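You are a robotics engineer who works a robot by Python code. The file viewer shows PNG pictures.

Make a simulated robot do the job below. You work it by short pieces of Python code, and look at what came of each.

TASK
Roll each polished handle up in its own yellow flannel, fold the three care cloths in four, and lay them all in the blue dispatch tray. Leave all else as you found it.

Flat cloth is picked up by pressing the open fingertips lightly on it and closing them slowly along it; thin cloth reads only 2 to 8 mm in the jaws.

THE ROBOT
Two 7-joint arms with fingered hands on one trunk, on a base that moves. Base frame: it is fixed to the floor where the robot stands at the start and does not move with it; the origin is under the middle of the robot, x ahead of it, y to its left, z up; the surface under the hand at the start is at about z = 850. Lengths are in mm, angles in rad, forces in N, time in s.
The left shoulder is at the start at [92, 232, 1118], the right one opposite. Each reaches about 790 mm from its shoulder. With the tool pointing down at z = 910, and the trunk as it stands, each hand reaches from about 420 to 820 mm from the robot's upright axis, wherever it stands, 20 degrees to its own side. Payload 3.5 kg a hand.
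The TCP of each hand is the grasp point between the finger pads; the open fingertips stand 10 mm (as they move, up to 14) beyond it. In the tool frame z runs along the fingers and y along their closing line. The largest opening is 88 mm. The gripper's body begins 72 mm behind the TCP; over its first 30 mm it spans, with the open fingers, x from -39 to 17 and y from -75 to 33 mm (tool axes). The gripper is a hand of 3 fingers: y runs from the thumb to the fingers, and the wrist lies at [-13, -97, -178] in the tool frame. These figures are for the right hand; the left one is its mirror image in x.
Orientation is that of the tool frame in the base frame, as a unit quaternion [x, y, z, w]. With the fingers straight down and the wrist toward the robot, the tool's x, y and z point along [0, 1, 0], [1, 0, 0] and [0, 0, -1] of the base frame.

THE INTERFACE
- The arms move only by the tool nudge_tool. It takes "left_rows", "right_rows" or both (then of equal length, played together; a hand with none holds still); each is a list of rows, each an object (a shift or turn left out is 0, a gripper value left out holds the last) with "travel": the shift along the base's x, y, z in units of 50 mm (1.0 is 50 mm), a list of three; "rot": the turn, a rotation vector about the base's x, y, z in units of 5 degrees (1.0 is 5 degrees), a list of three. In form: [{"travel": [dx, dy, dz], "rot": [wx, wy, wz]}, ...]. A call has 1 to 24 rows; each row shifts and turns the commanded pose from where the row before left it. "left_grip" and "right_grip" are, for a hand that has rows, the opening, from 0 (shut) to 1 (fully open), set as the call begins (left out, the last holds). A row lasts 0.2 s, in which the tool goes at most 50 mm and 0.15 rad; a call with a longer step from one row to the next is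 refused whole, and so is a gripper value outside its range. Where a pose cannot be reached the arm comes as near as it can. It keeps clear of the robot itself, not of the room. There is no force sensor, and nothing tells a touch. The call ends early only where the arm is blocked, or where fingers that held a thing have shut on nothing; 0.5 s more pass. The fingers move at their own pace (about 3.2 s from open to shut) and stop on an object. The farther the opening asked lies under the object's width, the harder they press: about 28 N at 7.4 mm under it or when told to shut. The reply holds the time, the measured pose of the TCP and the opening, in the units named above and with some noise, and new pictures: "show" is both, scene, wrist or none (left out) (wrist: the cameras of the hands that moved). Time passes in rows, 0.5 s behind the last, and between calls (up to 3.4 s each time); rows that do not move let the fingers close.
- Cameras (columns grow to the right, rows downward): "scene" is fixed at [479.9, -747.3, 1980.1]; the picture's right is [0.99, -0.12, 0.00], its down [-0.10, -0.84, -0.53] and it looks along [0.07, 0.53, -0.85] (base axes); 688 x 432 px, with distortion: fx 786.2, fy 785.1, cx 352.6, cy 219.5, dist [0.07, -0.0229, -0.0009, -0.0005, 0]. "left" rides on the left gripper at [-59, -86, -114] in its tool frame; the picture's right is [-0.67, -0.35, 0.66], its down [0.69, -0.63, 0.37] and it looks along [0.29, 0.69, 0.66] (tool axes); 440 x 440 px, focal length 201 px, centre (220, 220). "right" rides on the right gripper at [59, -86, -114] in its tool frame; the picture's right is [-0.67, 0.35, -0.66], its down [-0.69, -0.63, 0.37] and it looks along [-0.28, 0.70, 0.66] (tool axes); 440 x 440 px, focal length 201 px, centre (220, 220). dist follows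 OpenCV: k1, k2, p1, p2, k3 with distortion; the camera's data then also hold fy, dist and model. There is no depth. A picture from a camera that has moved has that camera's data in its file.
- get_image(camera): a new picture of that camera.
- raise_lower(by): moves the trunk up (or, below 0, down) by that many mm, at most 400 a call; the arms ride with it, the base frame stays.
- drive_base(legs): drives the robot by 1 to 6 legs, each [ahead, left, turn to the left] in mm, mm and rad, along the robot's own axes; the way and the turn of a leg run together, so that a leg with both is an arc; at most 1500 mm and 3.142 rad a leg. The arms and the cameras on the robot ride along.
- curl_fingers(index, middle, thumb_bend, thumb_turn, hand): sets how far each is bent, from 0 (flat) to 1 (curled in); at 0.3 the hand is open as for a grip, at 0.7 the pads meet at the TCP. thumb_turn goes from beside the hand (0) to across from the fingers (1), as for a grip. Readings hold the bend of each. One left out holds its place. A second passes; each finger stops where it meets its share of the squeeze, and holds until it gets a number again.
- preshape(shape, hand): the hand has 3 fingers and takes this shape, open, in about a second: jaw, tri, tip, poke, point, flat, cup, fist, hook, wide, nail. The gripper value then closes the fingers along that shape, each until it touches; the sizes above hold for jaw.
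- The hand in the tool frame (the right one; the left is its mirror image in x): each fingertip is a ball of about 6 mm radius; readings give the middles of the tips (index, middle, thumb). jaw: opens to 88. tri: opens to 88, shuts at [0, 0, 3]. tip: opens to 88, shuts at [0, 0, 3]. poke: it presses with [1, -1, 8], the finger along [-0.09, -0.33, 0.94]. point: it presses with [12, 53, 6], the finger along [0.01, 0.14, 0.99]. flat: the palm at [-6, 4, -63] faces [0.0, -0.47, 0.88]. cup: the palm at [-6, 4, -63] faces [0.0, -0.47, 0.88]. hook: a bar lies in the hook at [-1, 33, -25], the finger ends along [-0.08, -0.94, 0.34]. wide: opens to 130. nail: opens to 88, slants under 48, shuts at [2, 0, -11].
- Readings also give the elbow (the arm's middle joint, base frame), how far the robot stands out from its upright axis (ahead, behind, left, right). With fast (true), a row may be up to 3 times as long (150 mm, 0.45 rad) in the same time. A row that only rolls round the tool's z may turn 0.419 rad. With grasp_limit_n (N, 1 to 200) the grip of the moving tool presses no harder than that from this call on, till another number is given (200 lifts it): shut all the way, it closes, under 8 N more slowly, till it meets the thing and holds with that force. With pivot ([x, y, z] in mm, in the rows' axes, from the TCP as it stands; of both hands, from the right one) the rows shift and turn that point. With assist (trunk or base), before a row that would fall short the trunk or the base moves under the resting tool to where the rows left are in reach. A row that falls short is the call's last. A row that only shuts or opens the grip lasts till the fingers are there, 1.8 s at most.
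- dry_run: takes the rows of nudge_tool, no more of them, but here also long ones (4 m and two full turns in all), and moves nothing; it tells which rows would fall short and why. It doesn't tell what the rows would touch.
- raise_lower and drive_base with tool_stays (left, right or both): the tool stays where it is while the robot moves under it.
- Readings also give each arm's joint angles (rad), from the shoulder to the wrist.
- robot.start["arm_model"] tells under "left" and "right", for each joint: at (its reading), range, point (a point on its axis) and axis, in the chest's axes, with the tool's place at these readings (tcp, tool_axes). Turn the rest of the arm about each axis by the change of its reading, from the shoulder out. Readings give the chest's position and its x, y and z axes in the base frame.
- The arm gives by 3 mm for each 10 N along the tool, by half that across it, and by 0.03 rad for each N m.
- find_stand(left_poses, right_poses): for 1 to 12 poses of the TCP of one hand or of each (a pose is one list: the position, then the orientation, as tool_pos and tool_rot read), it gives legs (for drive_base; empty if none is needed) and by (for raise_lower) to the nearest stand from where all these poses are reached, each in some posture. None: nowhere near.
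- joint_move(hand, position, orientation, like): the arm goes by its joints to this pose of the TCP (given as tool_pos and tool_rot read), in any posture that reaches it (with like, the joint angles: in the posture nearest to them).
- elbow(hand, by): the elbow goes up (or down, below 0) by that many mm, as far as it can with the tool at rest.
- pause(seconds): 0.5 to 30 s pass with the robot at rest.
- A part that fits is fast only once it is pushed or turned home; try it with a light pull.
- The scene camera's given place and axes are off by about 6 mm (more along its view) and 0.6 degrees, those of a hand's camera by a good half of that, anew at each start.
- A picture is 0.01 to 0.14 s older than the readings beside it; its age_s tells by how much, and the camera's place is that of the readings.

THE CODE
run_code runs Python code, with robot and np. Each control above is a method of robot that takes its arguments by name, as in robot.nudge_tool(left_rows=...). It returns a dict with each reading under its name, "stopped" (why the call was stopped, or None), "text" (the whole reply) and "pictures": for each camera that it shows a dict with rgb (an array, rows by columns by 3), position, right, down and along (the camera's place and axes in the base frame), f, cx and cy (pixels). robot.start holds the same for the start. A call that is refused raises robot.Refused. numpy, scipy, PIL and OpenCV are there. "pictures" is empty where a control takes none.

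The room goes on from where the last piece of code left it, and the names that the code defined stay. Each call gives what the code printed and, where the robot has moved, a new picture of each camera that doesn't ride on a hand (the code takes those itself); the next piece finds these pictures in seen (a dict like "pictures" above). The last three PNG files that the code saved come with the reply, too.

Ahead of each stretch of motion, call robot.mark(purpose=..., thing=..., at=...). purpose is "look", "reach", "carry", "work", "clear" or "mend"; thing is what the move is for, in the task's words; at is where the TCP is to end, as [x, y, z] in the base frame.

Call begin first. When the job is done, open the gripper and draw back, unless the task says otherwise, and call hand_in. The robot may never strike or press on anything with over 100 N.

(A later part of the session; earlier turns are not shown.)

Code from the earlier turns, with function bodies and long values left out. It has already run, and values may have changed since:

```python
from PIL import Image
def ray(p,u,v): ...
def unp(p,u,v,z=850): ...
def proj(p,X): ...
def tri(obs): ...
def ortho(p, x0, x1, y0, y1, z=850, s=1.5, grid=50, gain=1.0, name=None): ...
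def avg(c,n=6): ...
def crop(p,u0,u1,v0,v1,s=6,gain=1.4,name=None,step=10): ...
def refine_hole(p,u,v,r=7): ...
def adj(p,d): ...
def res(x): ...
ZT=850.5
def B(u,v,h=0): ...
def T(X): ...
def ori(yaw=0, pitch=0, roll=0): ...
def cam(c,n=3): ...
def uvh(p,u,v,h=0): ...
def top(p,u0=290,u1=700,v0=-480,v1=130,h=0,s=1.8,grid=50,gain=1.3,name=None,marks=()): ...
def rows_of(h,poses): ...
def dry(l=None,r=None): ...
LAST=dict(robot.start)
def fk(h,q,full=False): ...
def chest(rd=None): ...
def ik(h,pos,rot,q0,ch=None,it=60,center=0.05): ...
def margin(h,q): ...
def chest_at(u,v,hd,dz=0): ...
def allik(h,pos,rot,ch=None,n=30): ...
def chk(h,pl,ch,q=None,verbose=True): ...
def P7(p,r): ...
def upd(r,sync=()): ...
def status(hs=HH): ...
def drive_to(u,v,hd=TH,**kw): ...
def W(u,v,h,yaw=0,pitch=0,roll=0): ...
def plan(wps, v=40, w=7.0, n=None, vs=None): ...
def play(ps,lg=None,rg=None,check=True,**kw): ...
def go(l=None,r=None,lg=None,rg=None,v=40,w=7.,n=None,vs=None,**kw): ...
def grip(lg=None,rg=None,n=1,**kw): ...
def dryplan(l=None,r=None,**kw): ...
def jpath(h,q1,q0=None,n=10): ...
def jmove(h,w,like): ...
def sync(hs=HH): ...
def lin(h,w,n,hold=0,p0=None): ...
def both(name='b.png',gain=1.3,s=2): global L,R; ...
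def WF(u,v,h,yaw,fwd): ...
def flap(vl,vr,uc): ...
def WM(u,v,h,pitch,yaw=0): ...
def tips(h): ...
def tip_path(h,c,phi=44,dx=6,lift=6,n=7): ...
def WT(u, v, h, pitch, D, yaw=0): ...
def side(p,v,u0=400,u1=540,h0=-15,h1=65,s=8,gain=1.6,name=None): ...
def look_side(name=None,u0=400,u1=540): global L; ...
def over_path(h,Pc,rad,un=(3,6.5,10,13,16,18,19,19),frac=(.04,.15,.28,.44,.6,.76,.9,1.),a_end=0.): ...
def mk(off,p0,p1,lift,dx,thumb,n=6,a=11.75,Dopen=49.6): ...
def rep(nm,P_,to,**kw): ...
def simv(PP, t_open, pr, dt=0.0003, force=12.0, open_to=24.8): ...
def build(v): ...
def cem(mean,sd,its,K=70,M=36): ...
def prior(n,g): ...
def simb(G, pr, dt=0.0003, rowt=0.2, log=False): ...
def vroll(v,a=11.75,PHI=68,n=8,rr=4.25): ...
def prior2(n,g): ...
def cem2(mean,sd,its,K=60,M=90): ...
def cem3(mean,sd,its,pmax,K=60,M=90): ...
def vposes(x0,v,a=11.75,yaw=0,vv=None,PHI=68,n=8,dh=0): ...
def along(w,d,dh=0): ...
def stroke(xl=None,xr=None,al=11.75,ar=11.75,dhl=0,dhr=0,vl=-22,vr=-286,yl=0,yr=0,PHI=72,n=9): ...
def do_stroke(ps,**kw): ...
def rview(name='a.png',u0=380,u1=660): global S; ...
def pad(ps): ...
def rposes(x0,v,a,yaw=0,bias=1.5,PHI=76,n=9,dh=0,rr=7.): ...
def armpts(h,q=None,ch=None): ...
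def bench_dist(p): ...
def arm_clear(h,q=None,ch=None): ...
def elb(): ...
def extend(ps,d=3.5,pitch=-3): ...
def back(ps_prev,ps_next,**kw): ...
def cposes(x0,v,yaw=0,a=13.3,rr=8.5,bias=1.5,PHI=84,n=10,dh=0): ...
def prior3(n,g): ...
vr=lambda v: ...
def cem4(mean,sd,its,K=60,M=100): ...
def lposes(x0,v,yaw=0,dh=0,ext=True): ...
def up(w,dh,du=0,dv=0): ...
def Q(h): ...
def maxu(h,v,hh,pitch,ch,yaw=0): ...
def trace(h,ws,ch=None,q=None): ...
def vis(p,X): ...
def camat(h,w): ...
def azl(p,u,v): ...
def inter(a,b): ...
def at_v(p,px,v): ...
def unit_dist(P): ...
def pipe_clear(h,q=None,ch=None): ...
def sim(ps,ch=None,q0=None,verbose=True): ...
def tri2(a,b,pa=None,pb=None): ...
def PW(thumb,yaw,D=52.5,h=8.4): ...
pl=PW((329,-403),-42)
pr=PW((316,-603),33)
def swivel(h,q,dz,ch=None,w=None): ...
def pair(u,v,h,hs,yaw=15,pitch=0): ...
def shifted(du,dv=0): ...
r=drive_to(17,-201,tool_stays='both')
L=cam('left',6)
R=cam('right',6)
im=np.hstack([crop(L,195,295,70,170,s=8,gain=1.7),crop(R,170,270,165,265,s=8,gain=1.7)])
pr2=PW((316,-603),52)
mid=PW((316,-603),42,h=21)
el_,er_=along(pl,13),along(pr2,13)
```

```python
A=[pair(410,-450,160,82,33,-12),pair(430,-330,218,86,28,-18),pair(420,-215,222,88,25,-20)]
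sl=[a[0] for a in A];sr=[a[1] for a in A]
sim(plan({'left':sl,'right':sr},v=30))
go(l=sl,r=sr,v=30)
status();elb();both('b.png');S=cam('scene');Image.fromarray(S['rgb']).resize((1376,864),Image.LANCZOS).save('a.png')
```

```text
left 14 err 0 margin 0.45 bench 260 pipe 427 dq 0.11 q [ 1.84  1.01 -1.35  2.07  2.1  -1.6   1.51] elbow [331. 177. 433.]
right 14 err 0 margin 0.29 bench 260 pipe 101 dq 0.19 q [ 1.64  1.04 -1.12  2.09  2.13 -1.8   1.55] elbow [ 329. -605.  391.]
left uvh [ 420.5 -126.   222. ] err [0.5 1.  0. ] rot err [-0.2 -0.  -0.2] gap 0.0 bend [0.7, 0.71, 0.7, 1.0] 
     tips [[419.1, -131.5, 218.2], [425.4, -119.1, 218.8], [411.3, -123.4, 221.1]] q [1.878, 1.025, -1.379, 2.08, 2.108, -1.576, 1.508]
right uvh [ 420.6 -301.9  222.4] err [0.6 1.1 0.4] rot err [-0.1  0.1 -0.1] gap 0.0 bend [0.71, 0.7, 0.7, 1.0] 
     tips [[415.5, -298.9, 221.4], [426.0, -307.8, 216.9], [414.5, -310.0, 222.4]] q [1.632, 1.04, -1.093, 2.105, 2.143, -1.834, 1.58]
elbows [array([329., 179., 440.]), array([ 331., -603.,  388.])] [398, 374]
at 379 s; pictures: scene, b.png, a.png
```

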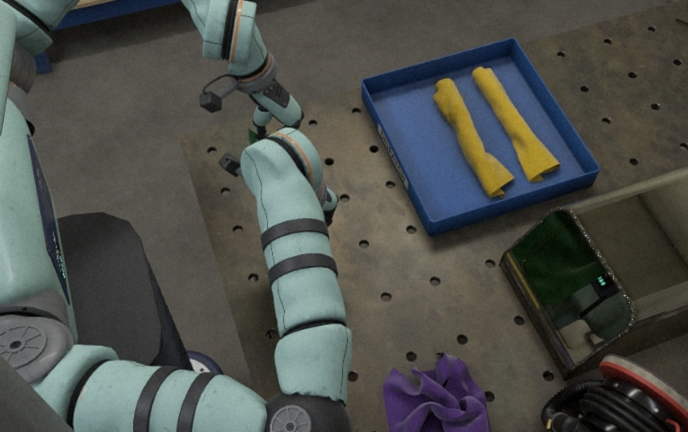

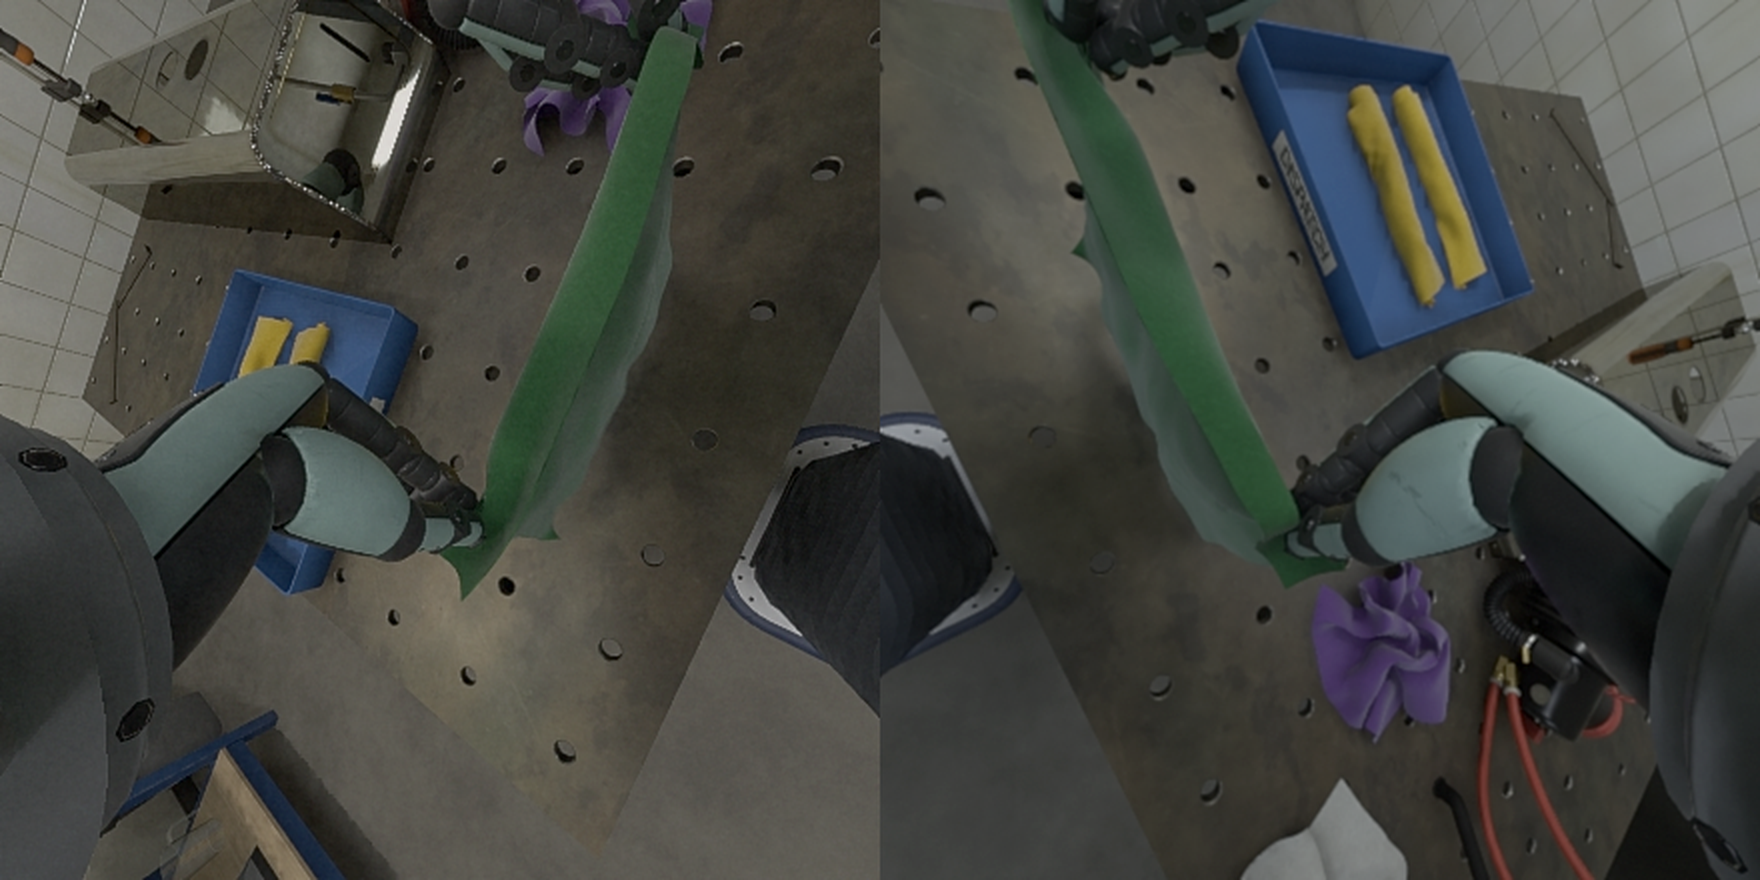

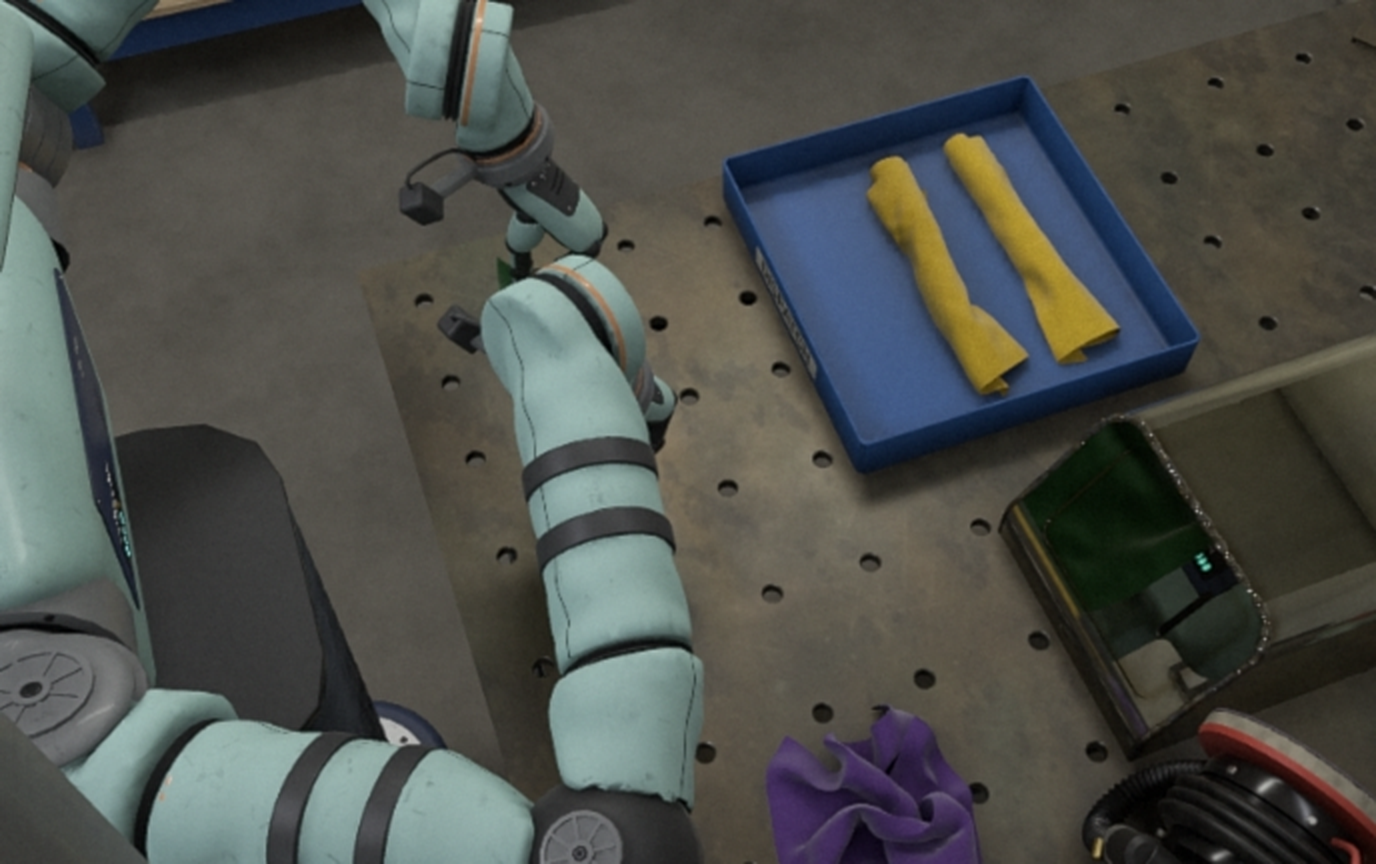

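```python
print('bottom-left',tri2((278,270),(96.5,126.5)))
robot.mark(purpose='work',thing='green care cloth: lay the lower half flat',at=B(590,-127,92).tolist())
A=[pair(470,-215,190,88,25,-20),pair(540,-215,130,88,25,-20),pair(592,-215,90,88,25,-20)]
go(l=[a[0] for a in A],r=[a[1] for a in A],v=20)
status();elb();both('b.png');S=cam('scene')
im=np.hstack([top(p,380,660,-370,-60,h=1,s=2.8,grid=20,gain=1.5) for p in (L,R)]);Image.fromarray(im).save('a.png')
```

```text
bottom-left (array([418. , -97.8,  33. ]), 0.5)
left uvh [ 592.7 -126.5   89.2] err [ 0.7  0.5 -0.8] rot err [-0.1  0.1 -0.1] gap 0.0 bend [0.7, 0.71, 0.7, 1.0] 
     tips [[591.3, -132.0, 85.4], [597.6, -119.6, 86.0], [583.4, -123.9, 88.3]] q [1.562, 0.672, -1.379, 1.304, 1.84, -1.398, 0.944]
right uvh [ 592.3 -301.8   89.4] err [ 0.3  1.2 -0.6] rot err [-0.1  0.1  0. ] gap 0.0 bend [0.71, 0.7, 0.7, 1.0] 
     tips [[587.2, -298.9, 88.4], [597.7, -307.7, 83.9], [586.2, -309.9, 89.4]] q [1.372, 0.672, -1.07, 1.337, 1.73, -1.628, 0.963]
elbows [array([377., 111., 328.]), array([ 366., -532.,  282.])] [292, 282]
at 382 s; pictures: scene, b.png, a.png
```

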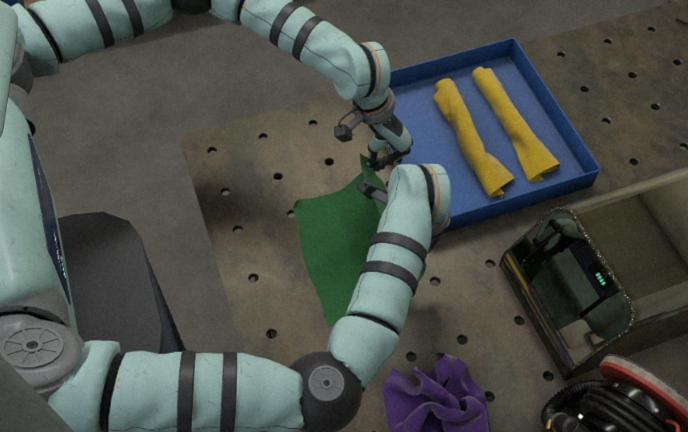

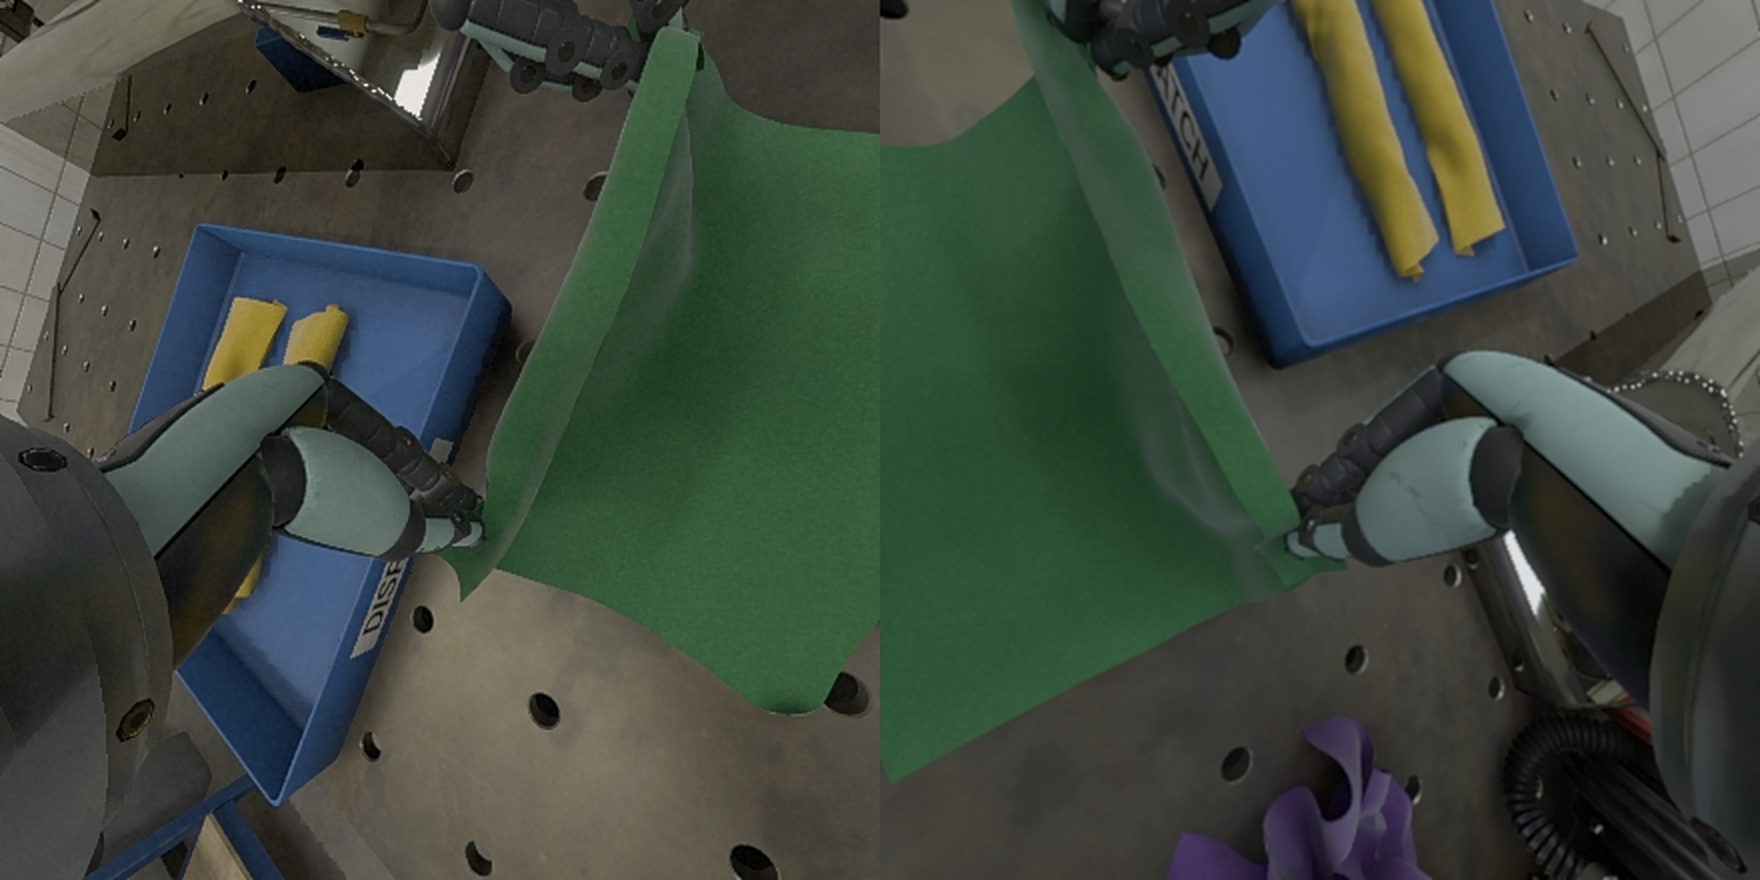

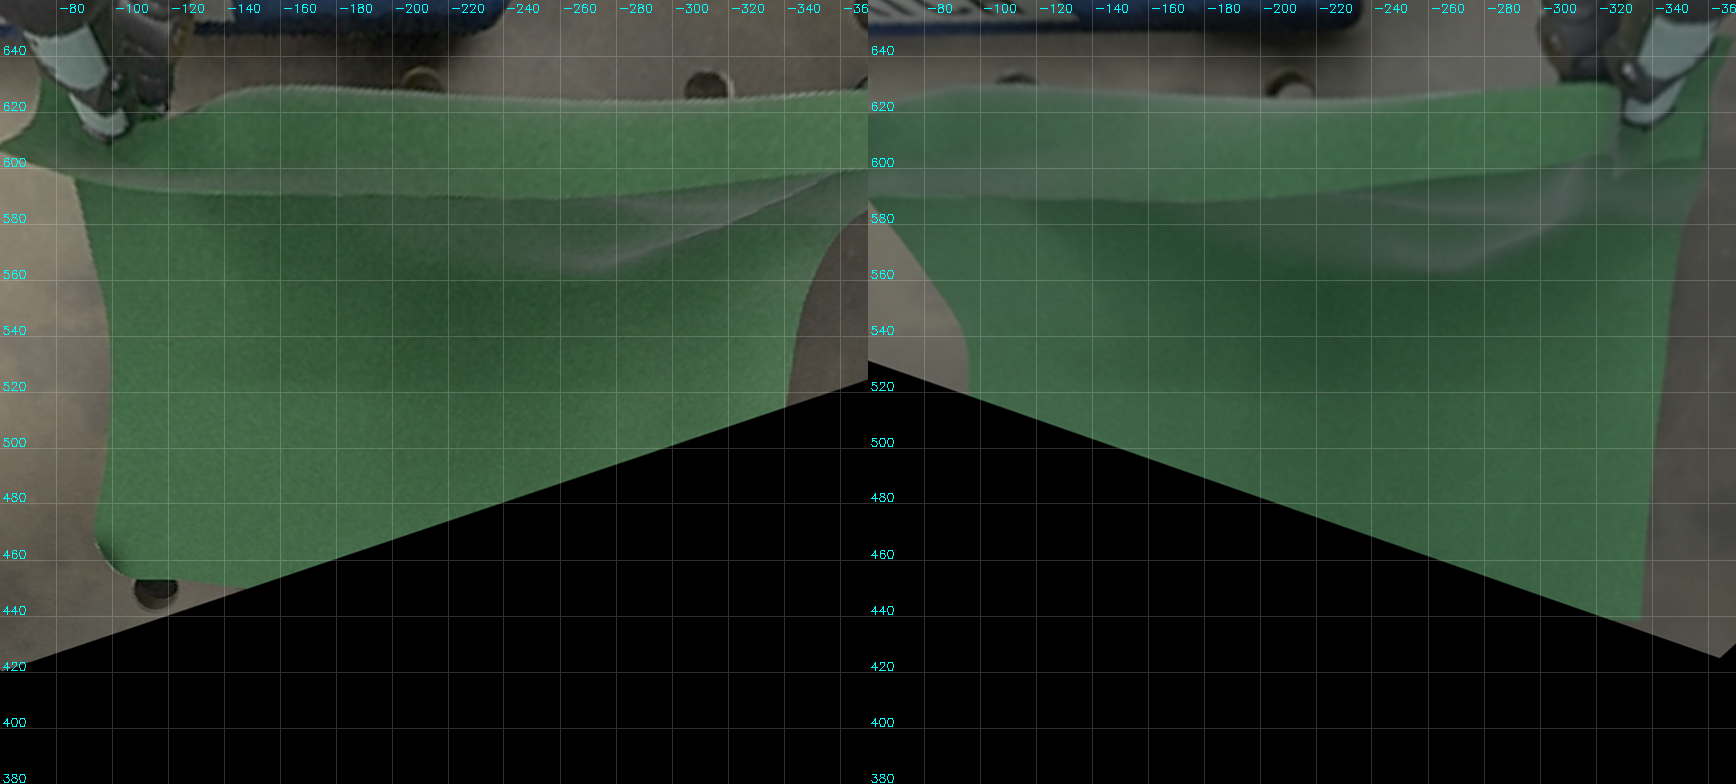

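```python
fl=W(508,-106,10.5,-12,0);fr=W(488,-295,10.5,33,0)
robot.mark(purpose='work',thing='green care cloth: first fold',at=fl[0].tolist())
sl=[W(580,-124,82,-23,-17),W(548,-116,62,-18,-10),W(517,-108,32,-13,-2),up(fl,6)]
sr=[W(576,-302,82,26,-17),W(538,-299,62,29,-10),W(499,-296,32,32,-2),up(fr,6)]
go(l=sl,r=sr,vs=[14,16,14,9])
status();both('b.png');S=cam('scene')
im=np.hstack([top(p,380,660,-370,-60,h=3,s=2.8,grid=20,gain=1.5) for p in (L,R)]);Image.fromarray(im).save('a.png');top(S,380,660,-370,-60,h=3,s=2.8,grid=20,gain=1.5,name='c.png')
```

```text
left uvh [ 508.4 -105.3   17.1] err [0.4 0.7 0.6] rot err [-0.2  0.3  0.1] gap 0.0 bend [0.7, 0.71, 0.7, 1.0] 
     tips [[509.5, -111.2, 13.9], [512.6, -97.7, 14.6], [499.6, -105.1, 13.0]] q [1.311, 0.894, -1.466, 1.976, 1.009, -1.323, 1.798]
right uvh [ 487.9 -293.4   16.8] err [-0.1  1.6  0.3] rot err [-0.3  0.2  0. ] gap 0.0 bend [0.71, 0.7, 0.7, 1.0] 
     tips [[483.0, -290.9, 14.7], [495.6, -297.6, 12.5], [483.5, -302.0, 13.8]] q [0.96, 0.876, -1.054, 2.005, 1.073, -1.283, 1.127]
at 386 s; pictures: scene, b.png, a.png, c.png
```

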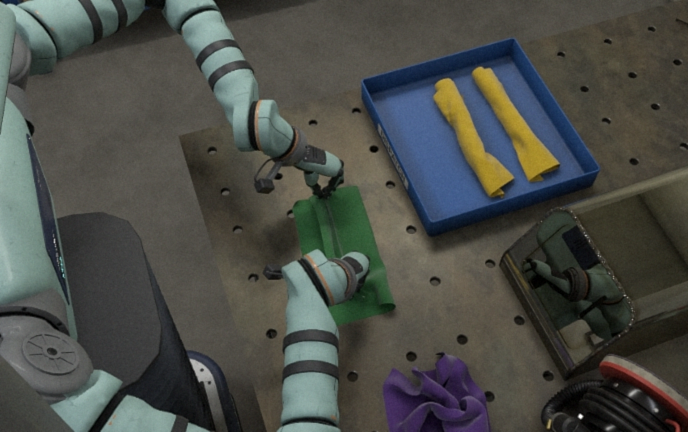

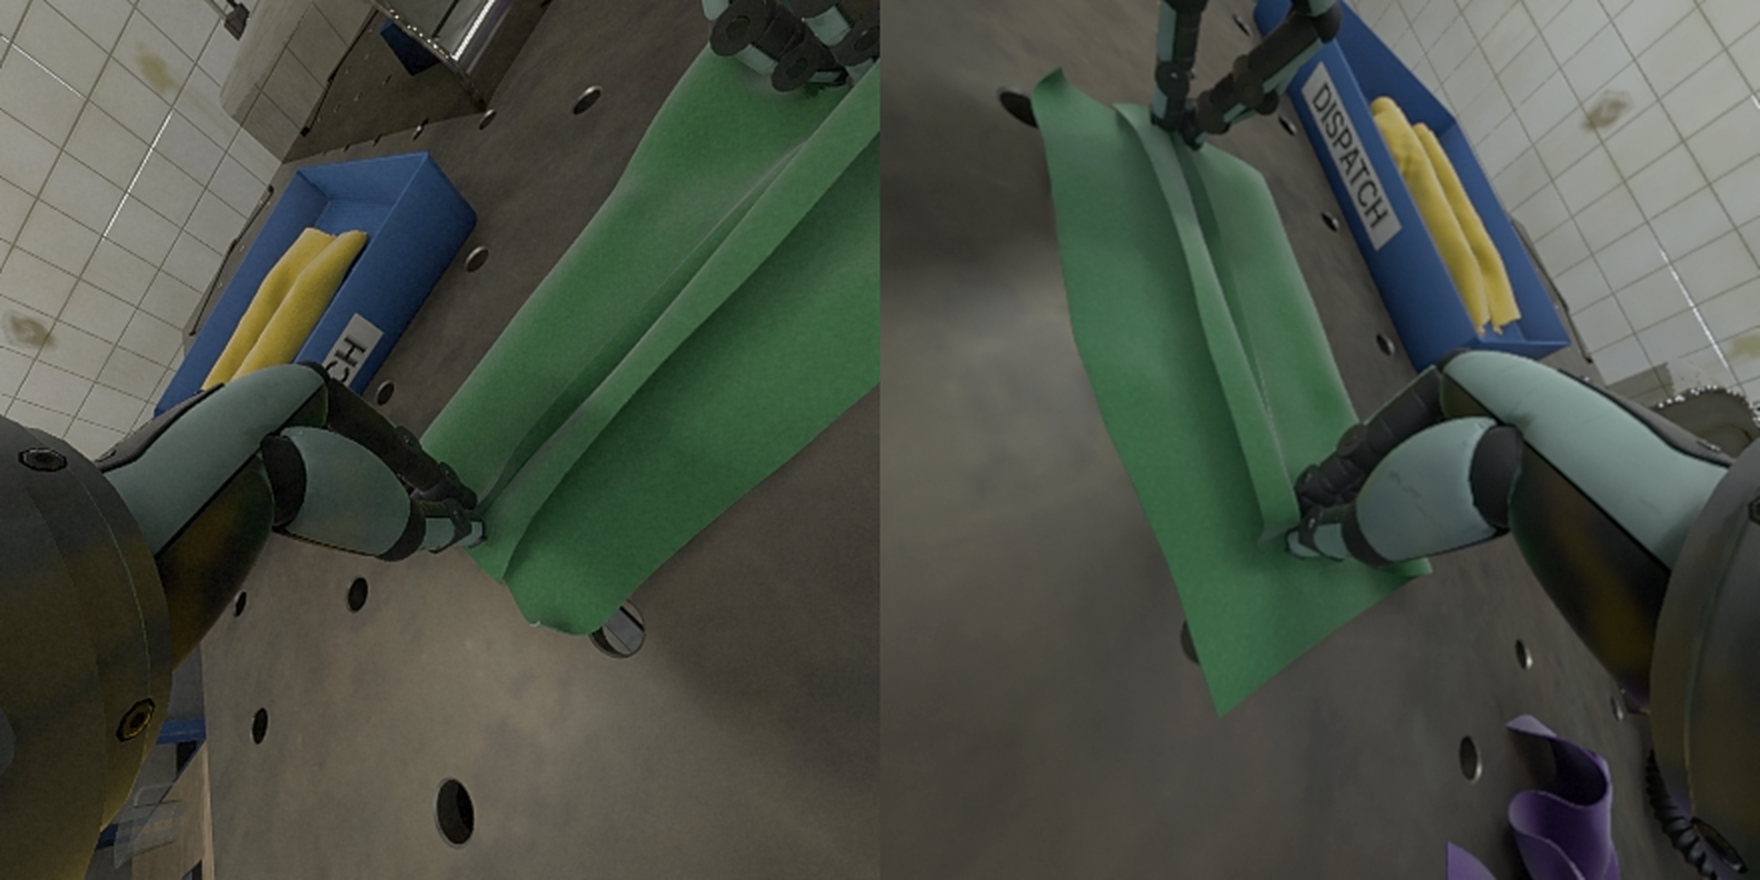

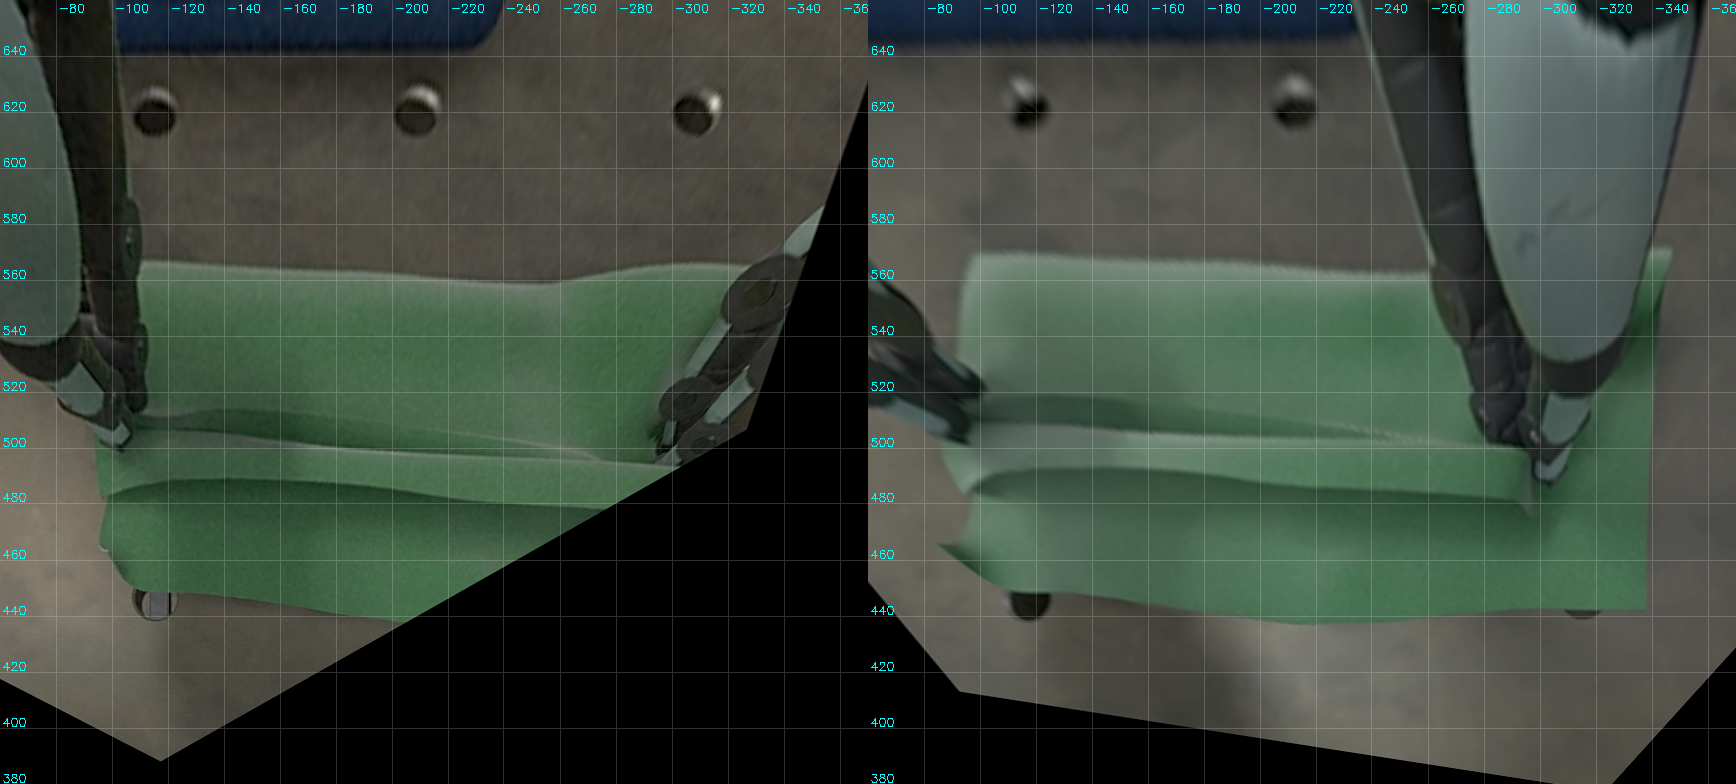

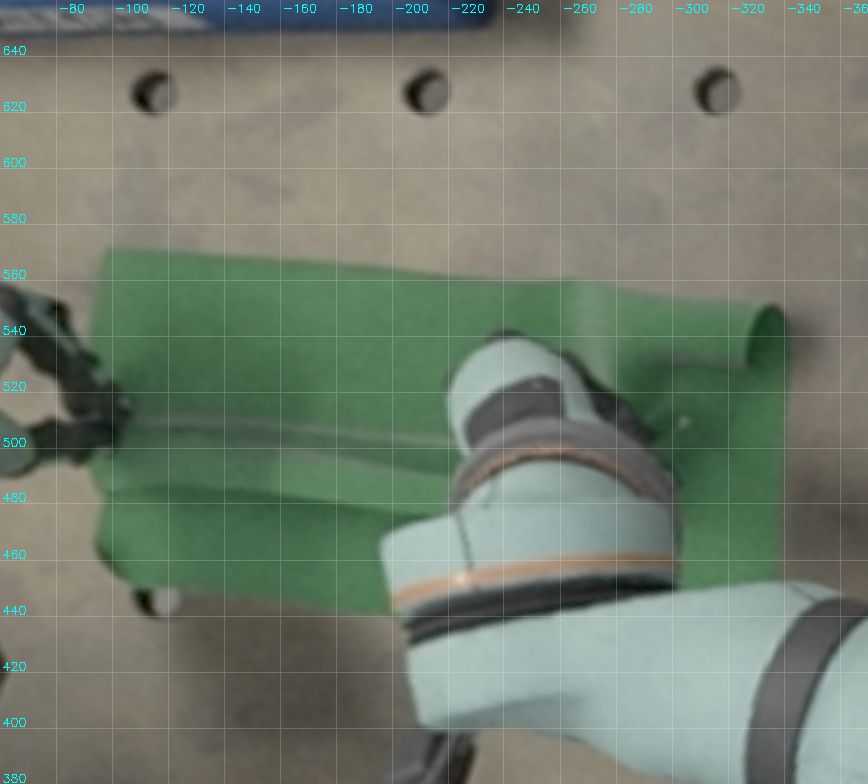

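```python
go(l=[up(fl,-.5)],r=[up(fr,-.5)],v=5)
ol,or_=along(up(fl,-.5),-20),along(up(fr,-.5),-20)
play({'left':lin('left',ol,7,1),'right':lin('right',or_,7,1)},lg=40,rg=40)
status()
robot.mark(purpose='clear',thing='green care cloth',at=up(ol,70)[0].tolist())
go(l=[up(ol,20),W(490,-110,75,-25,0)],r=[up(or_,20),W(470,-325,75,55,0)],vs=[10,20])
both('b.png');S=cam('scene')
im=np.hstack([top(p,380,660,-370,-60,h=3,s=2.8,grid=20,gain=1.5) for p in (L,R)]);Image.fromarray(im).save('a.png');top(S,380,660,-370,-60,h=3,s=2.8,grid=20,gain=1.5,name='c.png')
```

```text
left uvh [ 488.4 -100.4   10.4] err [-0.   1.4  0.4] rot err [-0.   0.3  0.1] gap 33.8 bend [0.54, 0.54, 0.55, 1.0] 
     tips [[511.5, -110.7, 7.8], [514.0, -96.3, 7.9], [468.6, -94.8, 7.7]] q [1.276, 0.915, -1.471, 2.046, 0.972, -1.361, 1.85]
right uvh [ 471.8 -304.5   10.4] err [0.5 1.4 0.4] rot err [-0.3  0.2  0. ] gap 40.4 bend [0.52, 0.52, 0.51, 1.0] 
     tips [[490.8, -286.7, 6.5], [498.5, -299.3, 7.0], [448.7, -318.4, 7.5]] q [0.913, 0.918, -1.052, 2.066, 1.04, -1.274, 1.143]
at 394 s; pictures: scene, b.png, a.png, c.png
```

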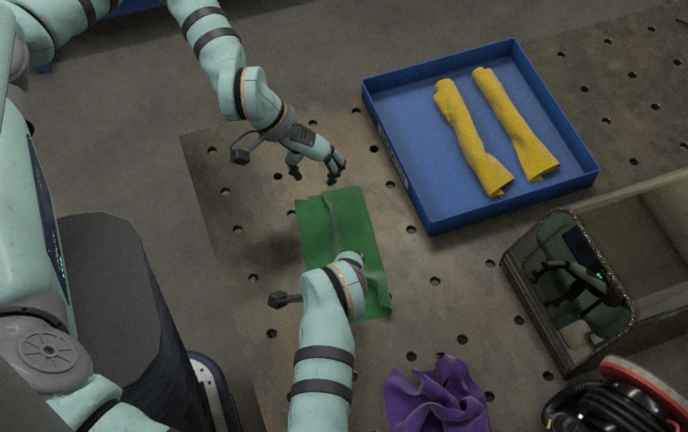

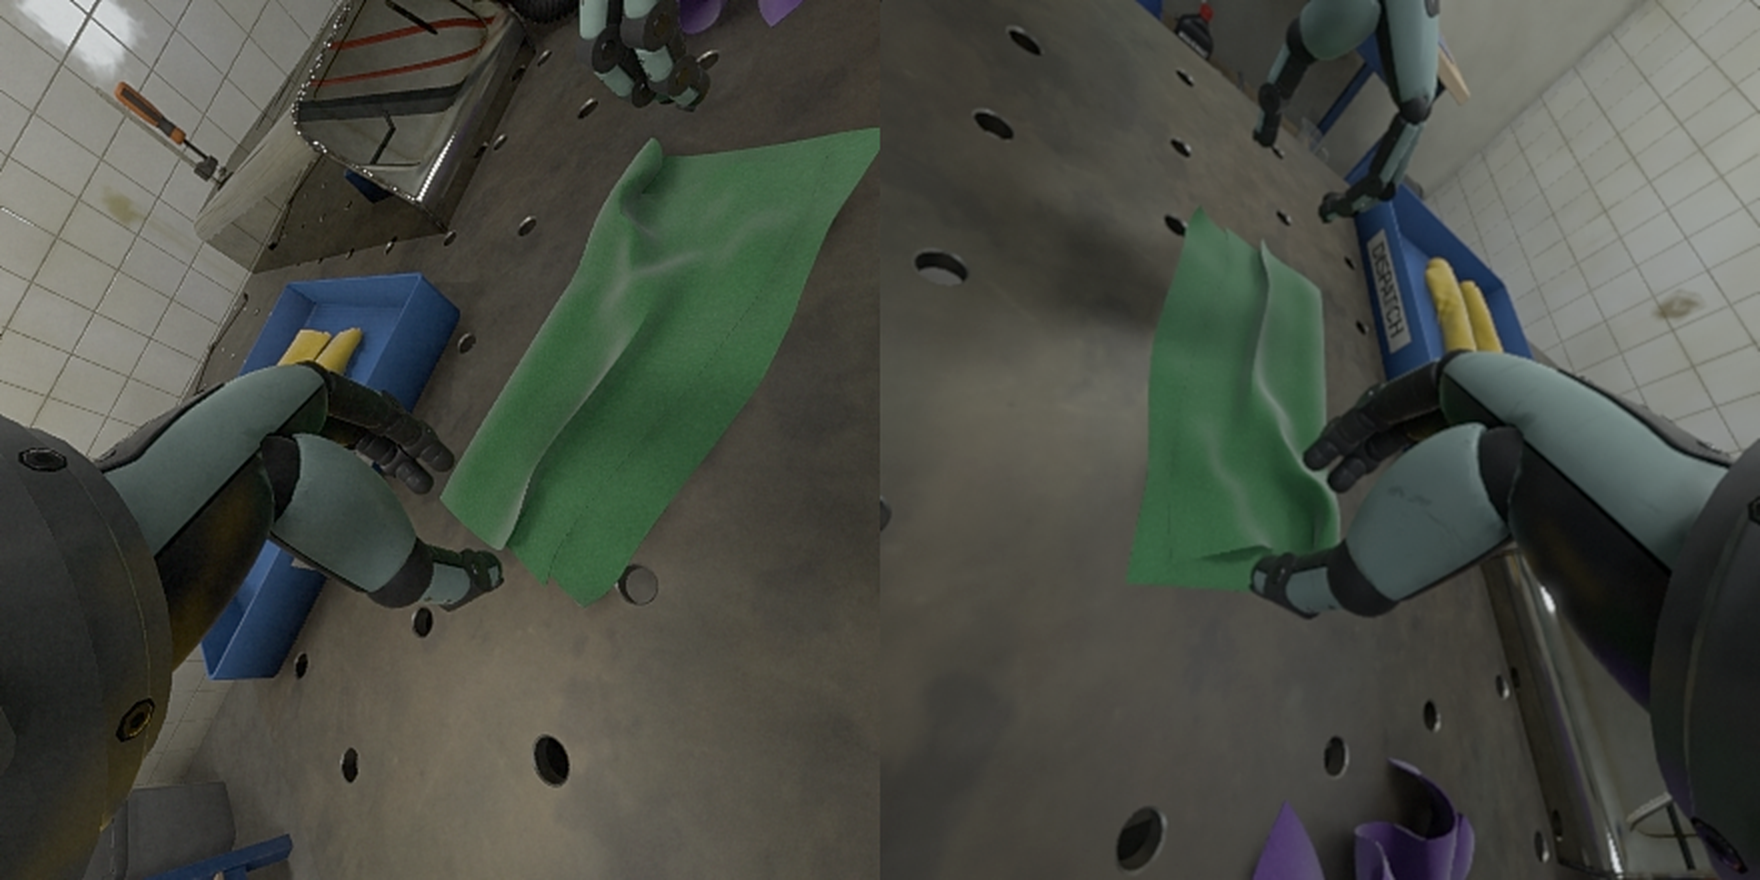

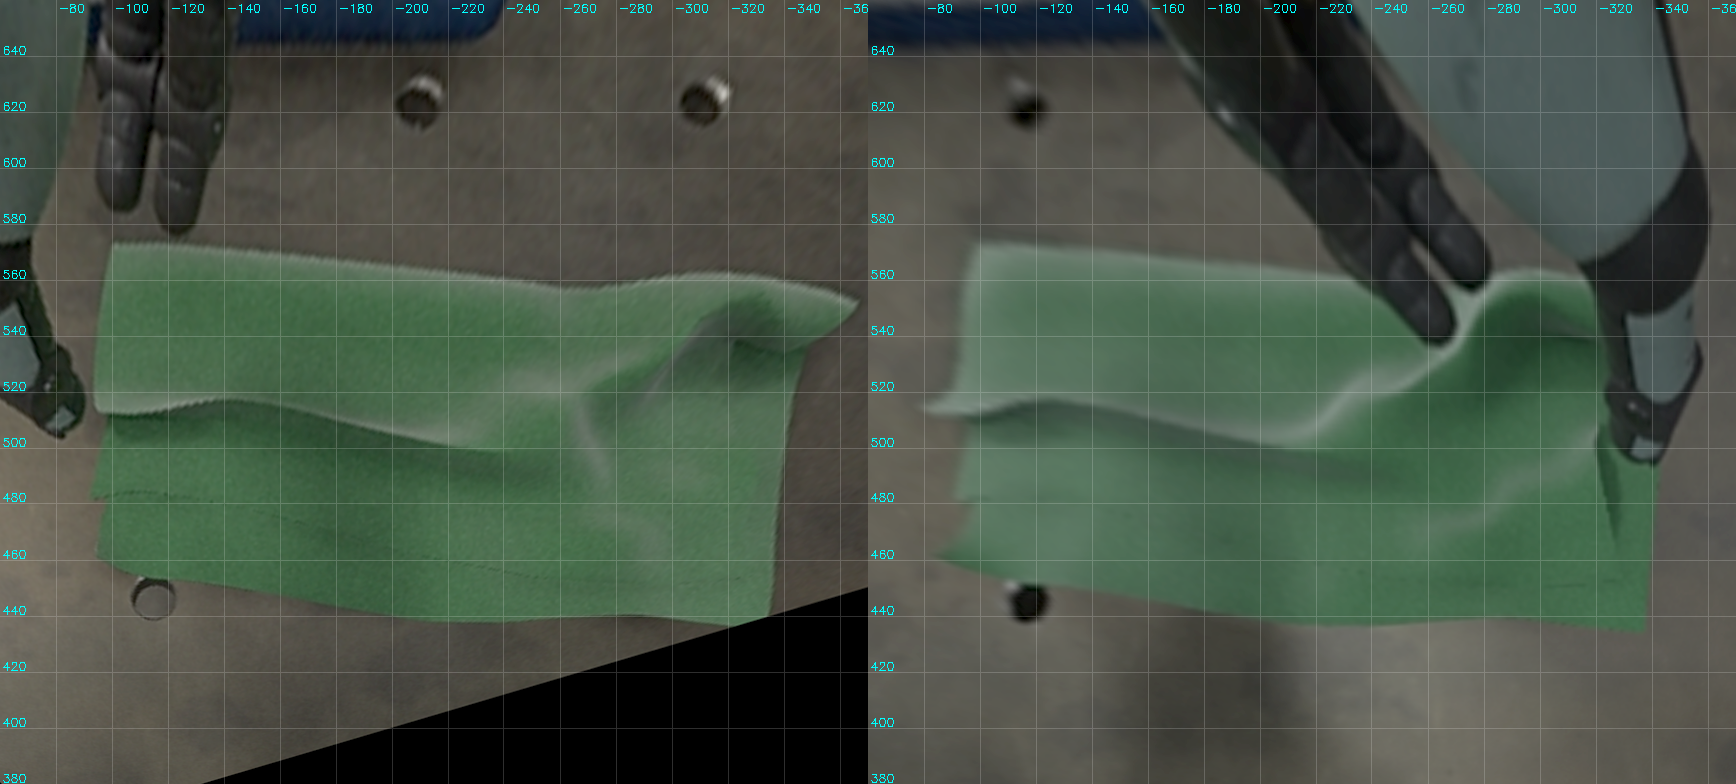

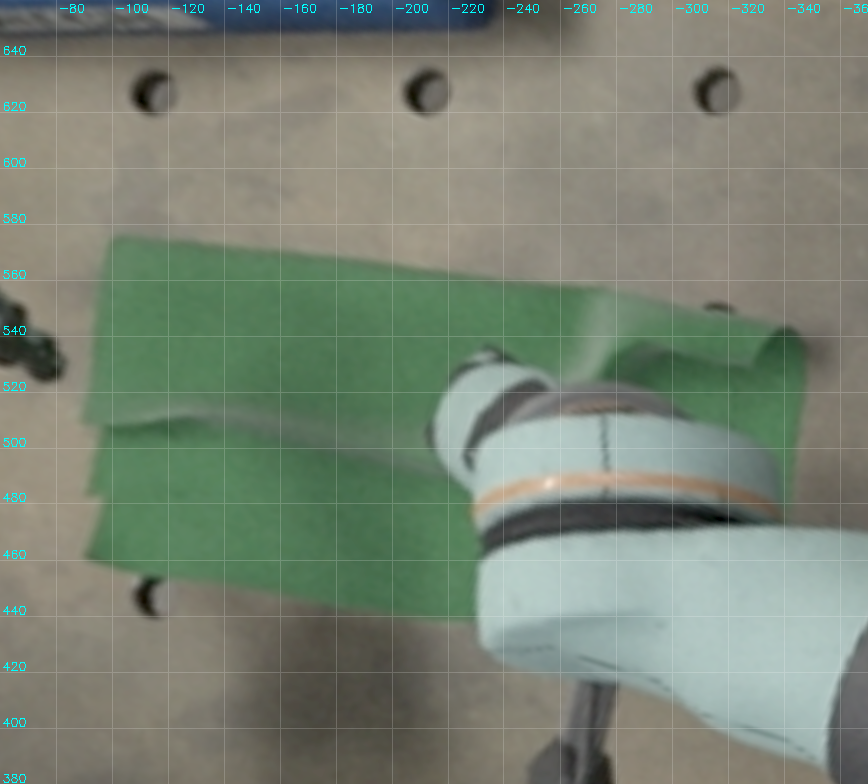

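```python
sl0=PW((491,-117),-6,D=38.5,h=9.6);p2=PW((490,-332),83,D=50.5,h=8.4)
robot.mark(purpose='reach',thing='green care cloth: right end, for the second fold',at=p2[0].tolist())
ps=plan({'left':[up(sl0,24),sl0],'right':[up(p2,24),p2]},vs=[20,8]);sim(ps)
play(ps,lg=26,rg=38)
status()
e2=along(p2,13)
play({'left':lin('left',along(sl0,-12),5,4),'right':lin('right',e2,7,2)},lg=50,rg=0,grasp_limit_n=15)
robot.mark(purpose='work',thing='green care cloth: second fold',at=B(515,-135,12).tolist())
go(l=[up(along(sl0,-12),20),W(500,-40,90,-35,5)],r=[up(e2,12,0,2),W(497,-275,60,83,0)],vs=[8,18])
status();both('b.png');S=cam('scene')
im=np.hstack([top(p,380,660,-370,-60,h=3,s=2.8,grid=20,gain=1.5) for p in (L,R)]);Image.fromarray(im).save('a.png')
```

```text
left 8 err 0 margin 0.44 bench 187 pipe 706 dq 0.13 q [ 1.28  0.8  -1.43  1.92  1.02 -1.46  1.92] elbow [345. 172. 261.]
right 8 err 0 margin 0.51 bench 186 pipe 146 dq 0.25 q [ 1.    0.88 -1.01  1.67  1.89 -1.12 -0.35] elbow [ 301. -615.  216.]
left uvh [ 510.  -118.1   10.2] err [-0.1  0.9  0.6] rot err [ 0.2 -0.  -0.2] gap 27.5 bend [0.58, 0.58, 0.57, 1.0] 
     tips [[528.2, -125.5, 6.7], [530.6, -111.2, 7.8], [489.7, -116.1, 8.2]] q [1.316, 0.815, -1.478, 1.936, 1.021, -1.435, 1.95]
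right uvh [ 493.4 -305.3   10.1] err [0.3 1.6 1.7] rot err [-0.  -0.1 -0.2] gap 38.5 bend [0.52, 0.53, 0.52, 1.0] 
     tips [[491.0, -279.8, 6.0], [506.7, -281.8, 6.9], [489.8, -331.1, 6.9]] q [1.002, 0.881, -1.018, 1.682, 1.874, -1.117, -0.335]
left uvh [499.6 -38.5  89.9] err [-0.4  1.5 -0.1] rot err [-0.1 -0.1  0.1] gap 50.0 bend [0.47, 0.47, 0.47, 1.0] 
     tips [[522.6, -60.5, 89.5], [530.3, -48.9, 89.9], [473.2, -19.9, 83.8]] q [1.367, 1.297, -1.445, 2.131, 1.121, -0.803, 1.075]
right uvh [ 497.7 -274.1   59.4] err [ 0.7  0.9 -0.6] rot err [-0.2 -0.1 -0.1] gap 0.0 bend [0.71, 0.7, 0.7, 1.0] 
     tips [[493.9, -272.3, 56.1], [508.0, -271.2, 56.1], [498.0, -282.8, 56.4]] q [1.127, 0.859, -1.026, 1.716, 1.904, -1.18, -0.185]
at 401 s; pictures: scene, b.png, a.png
```

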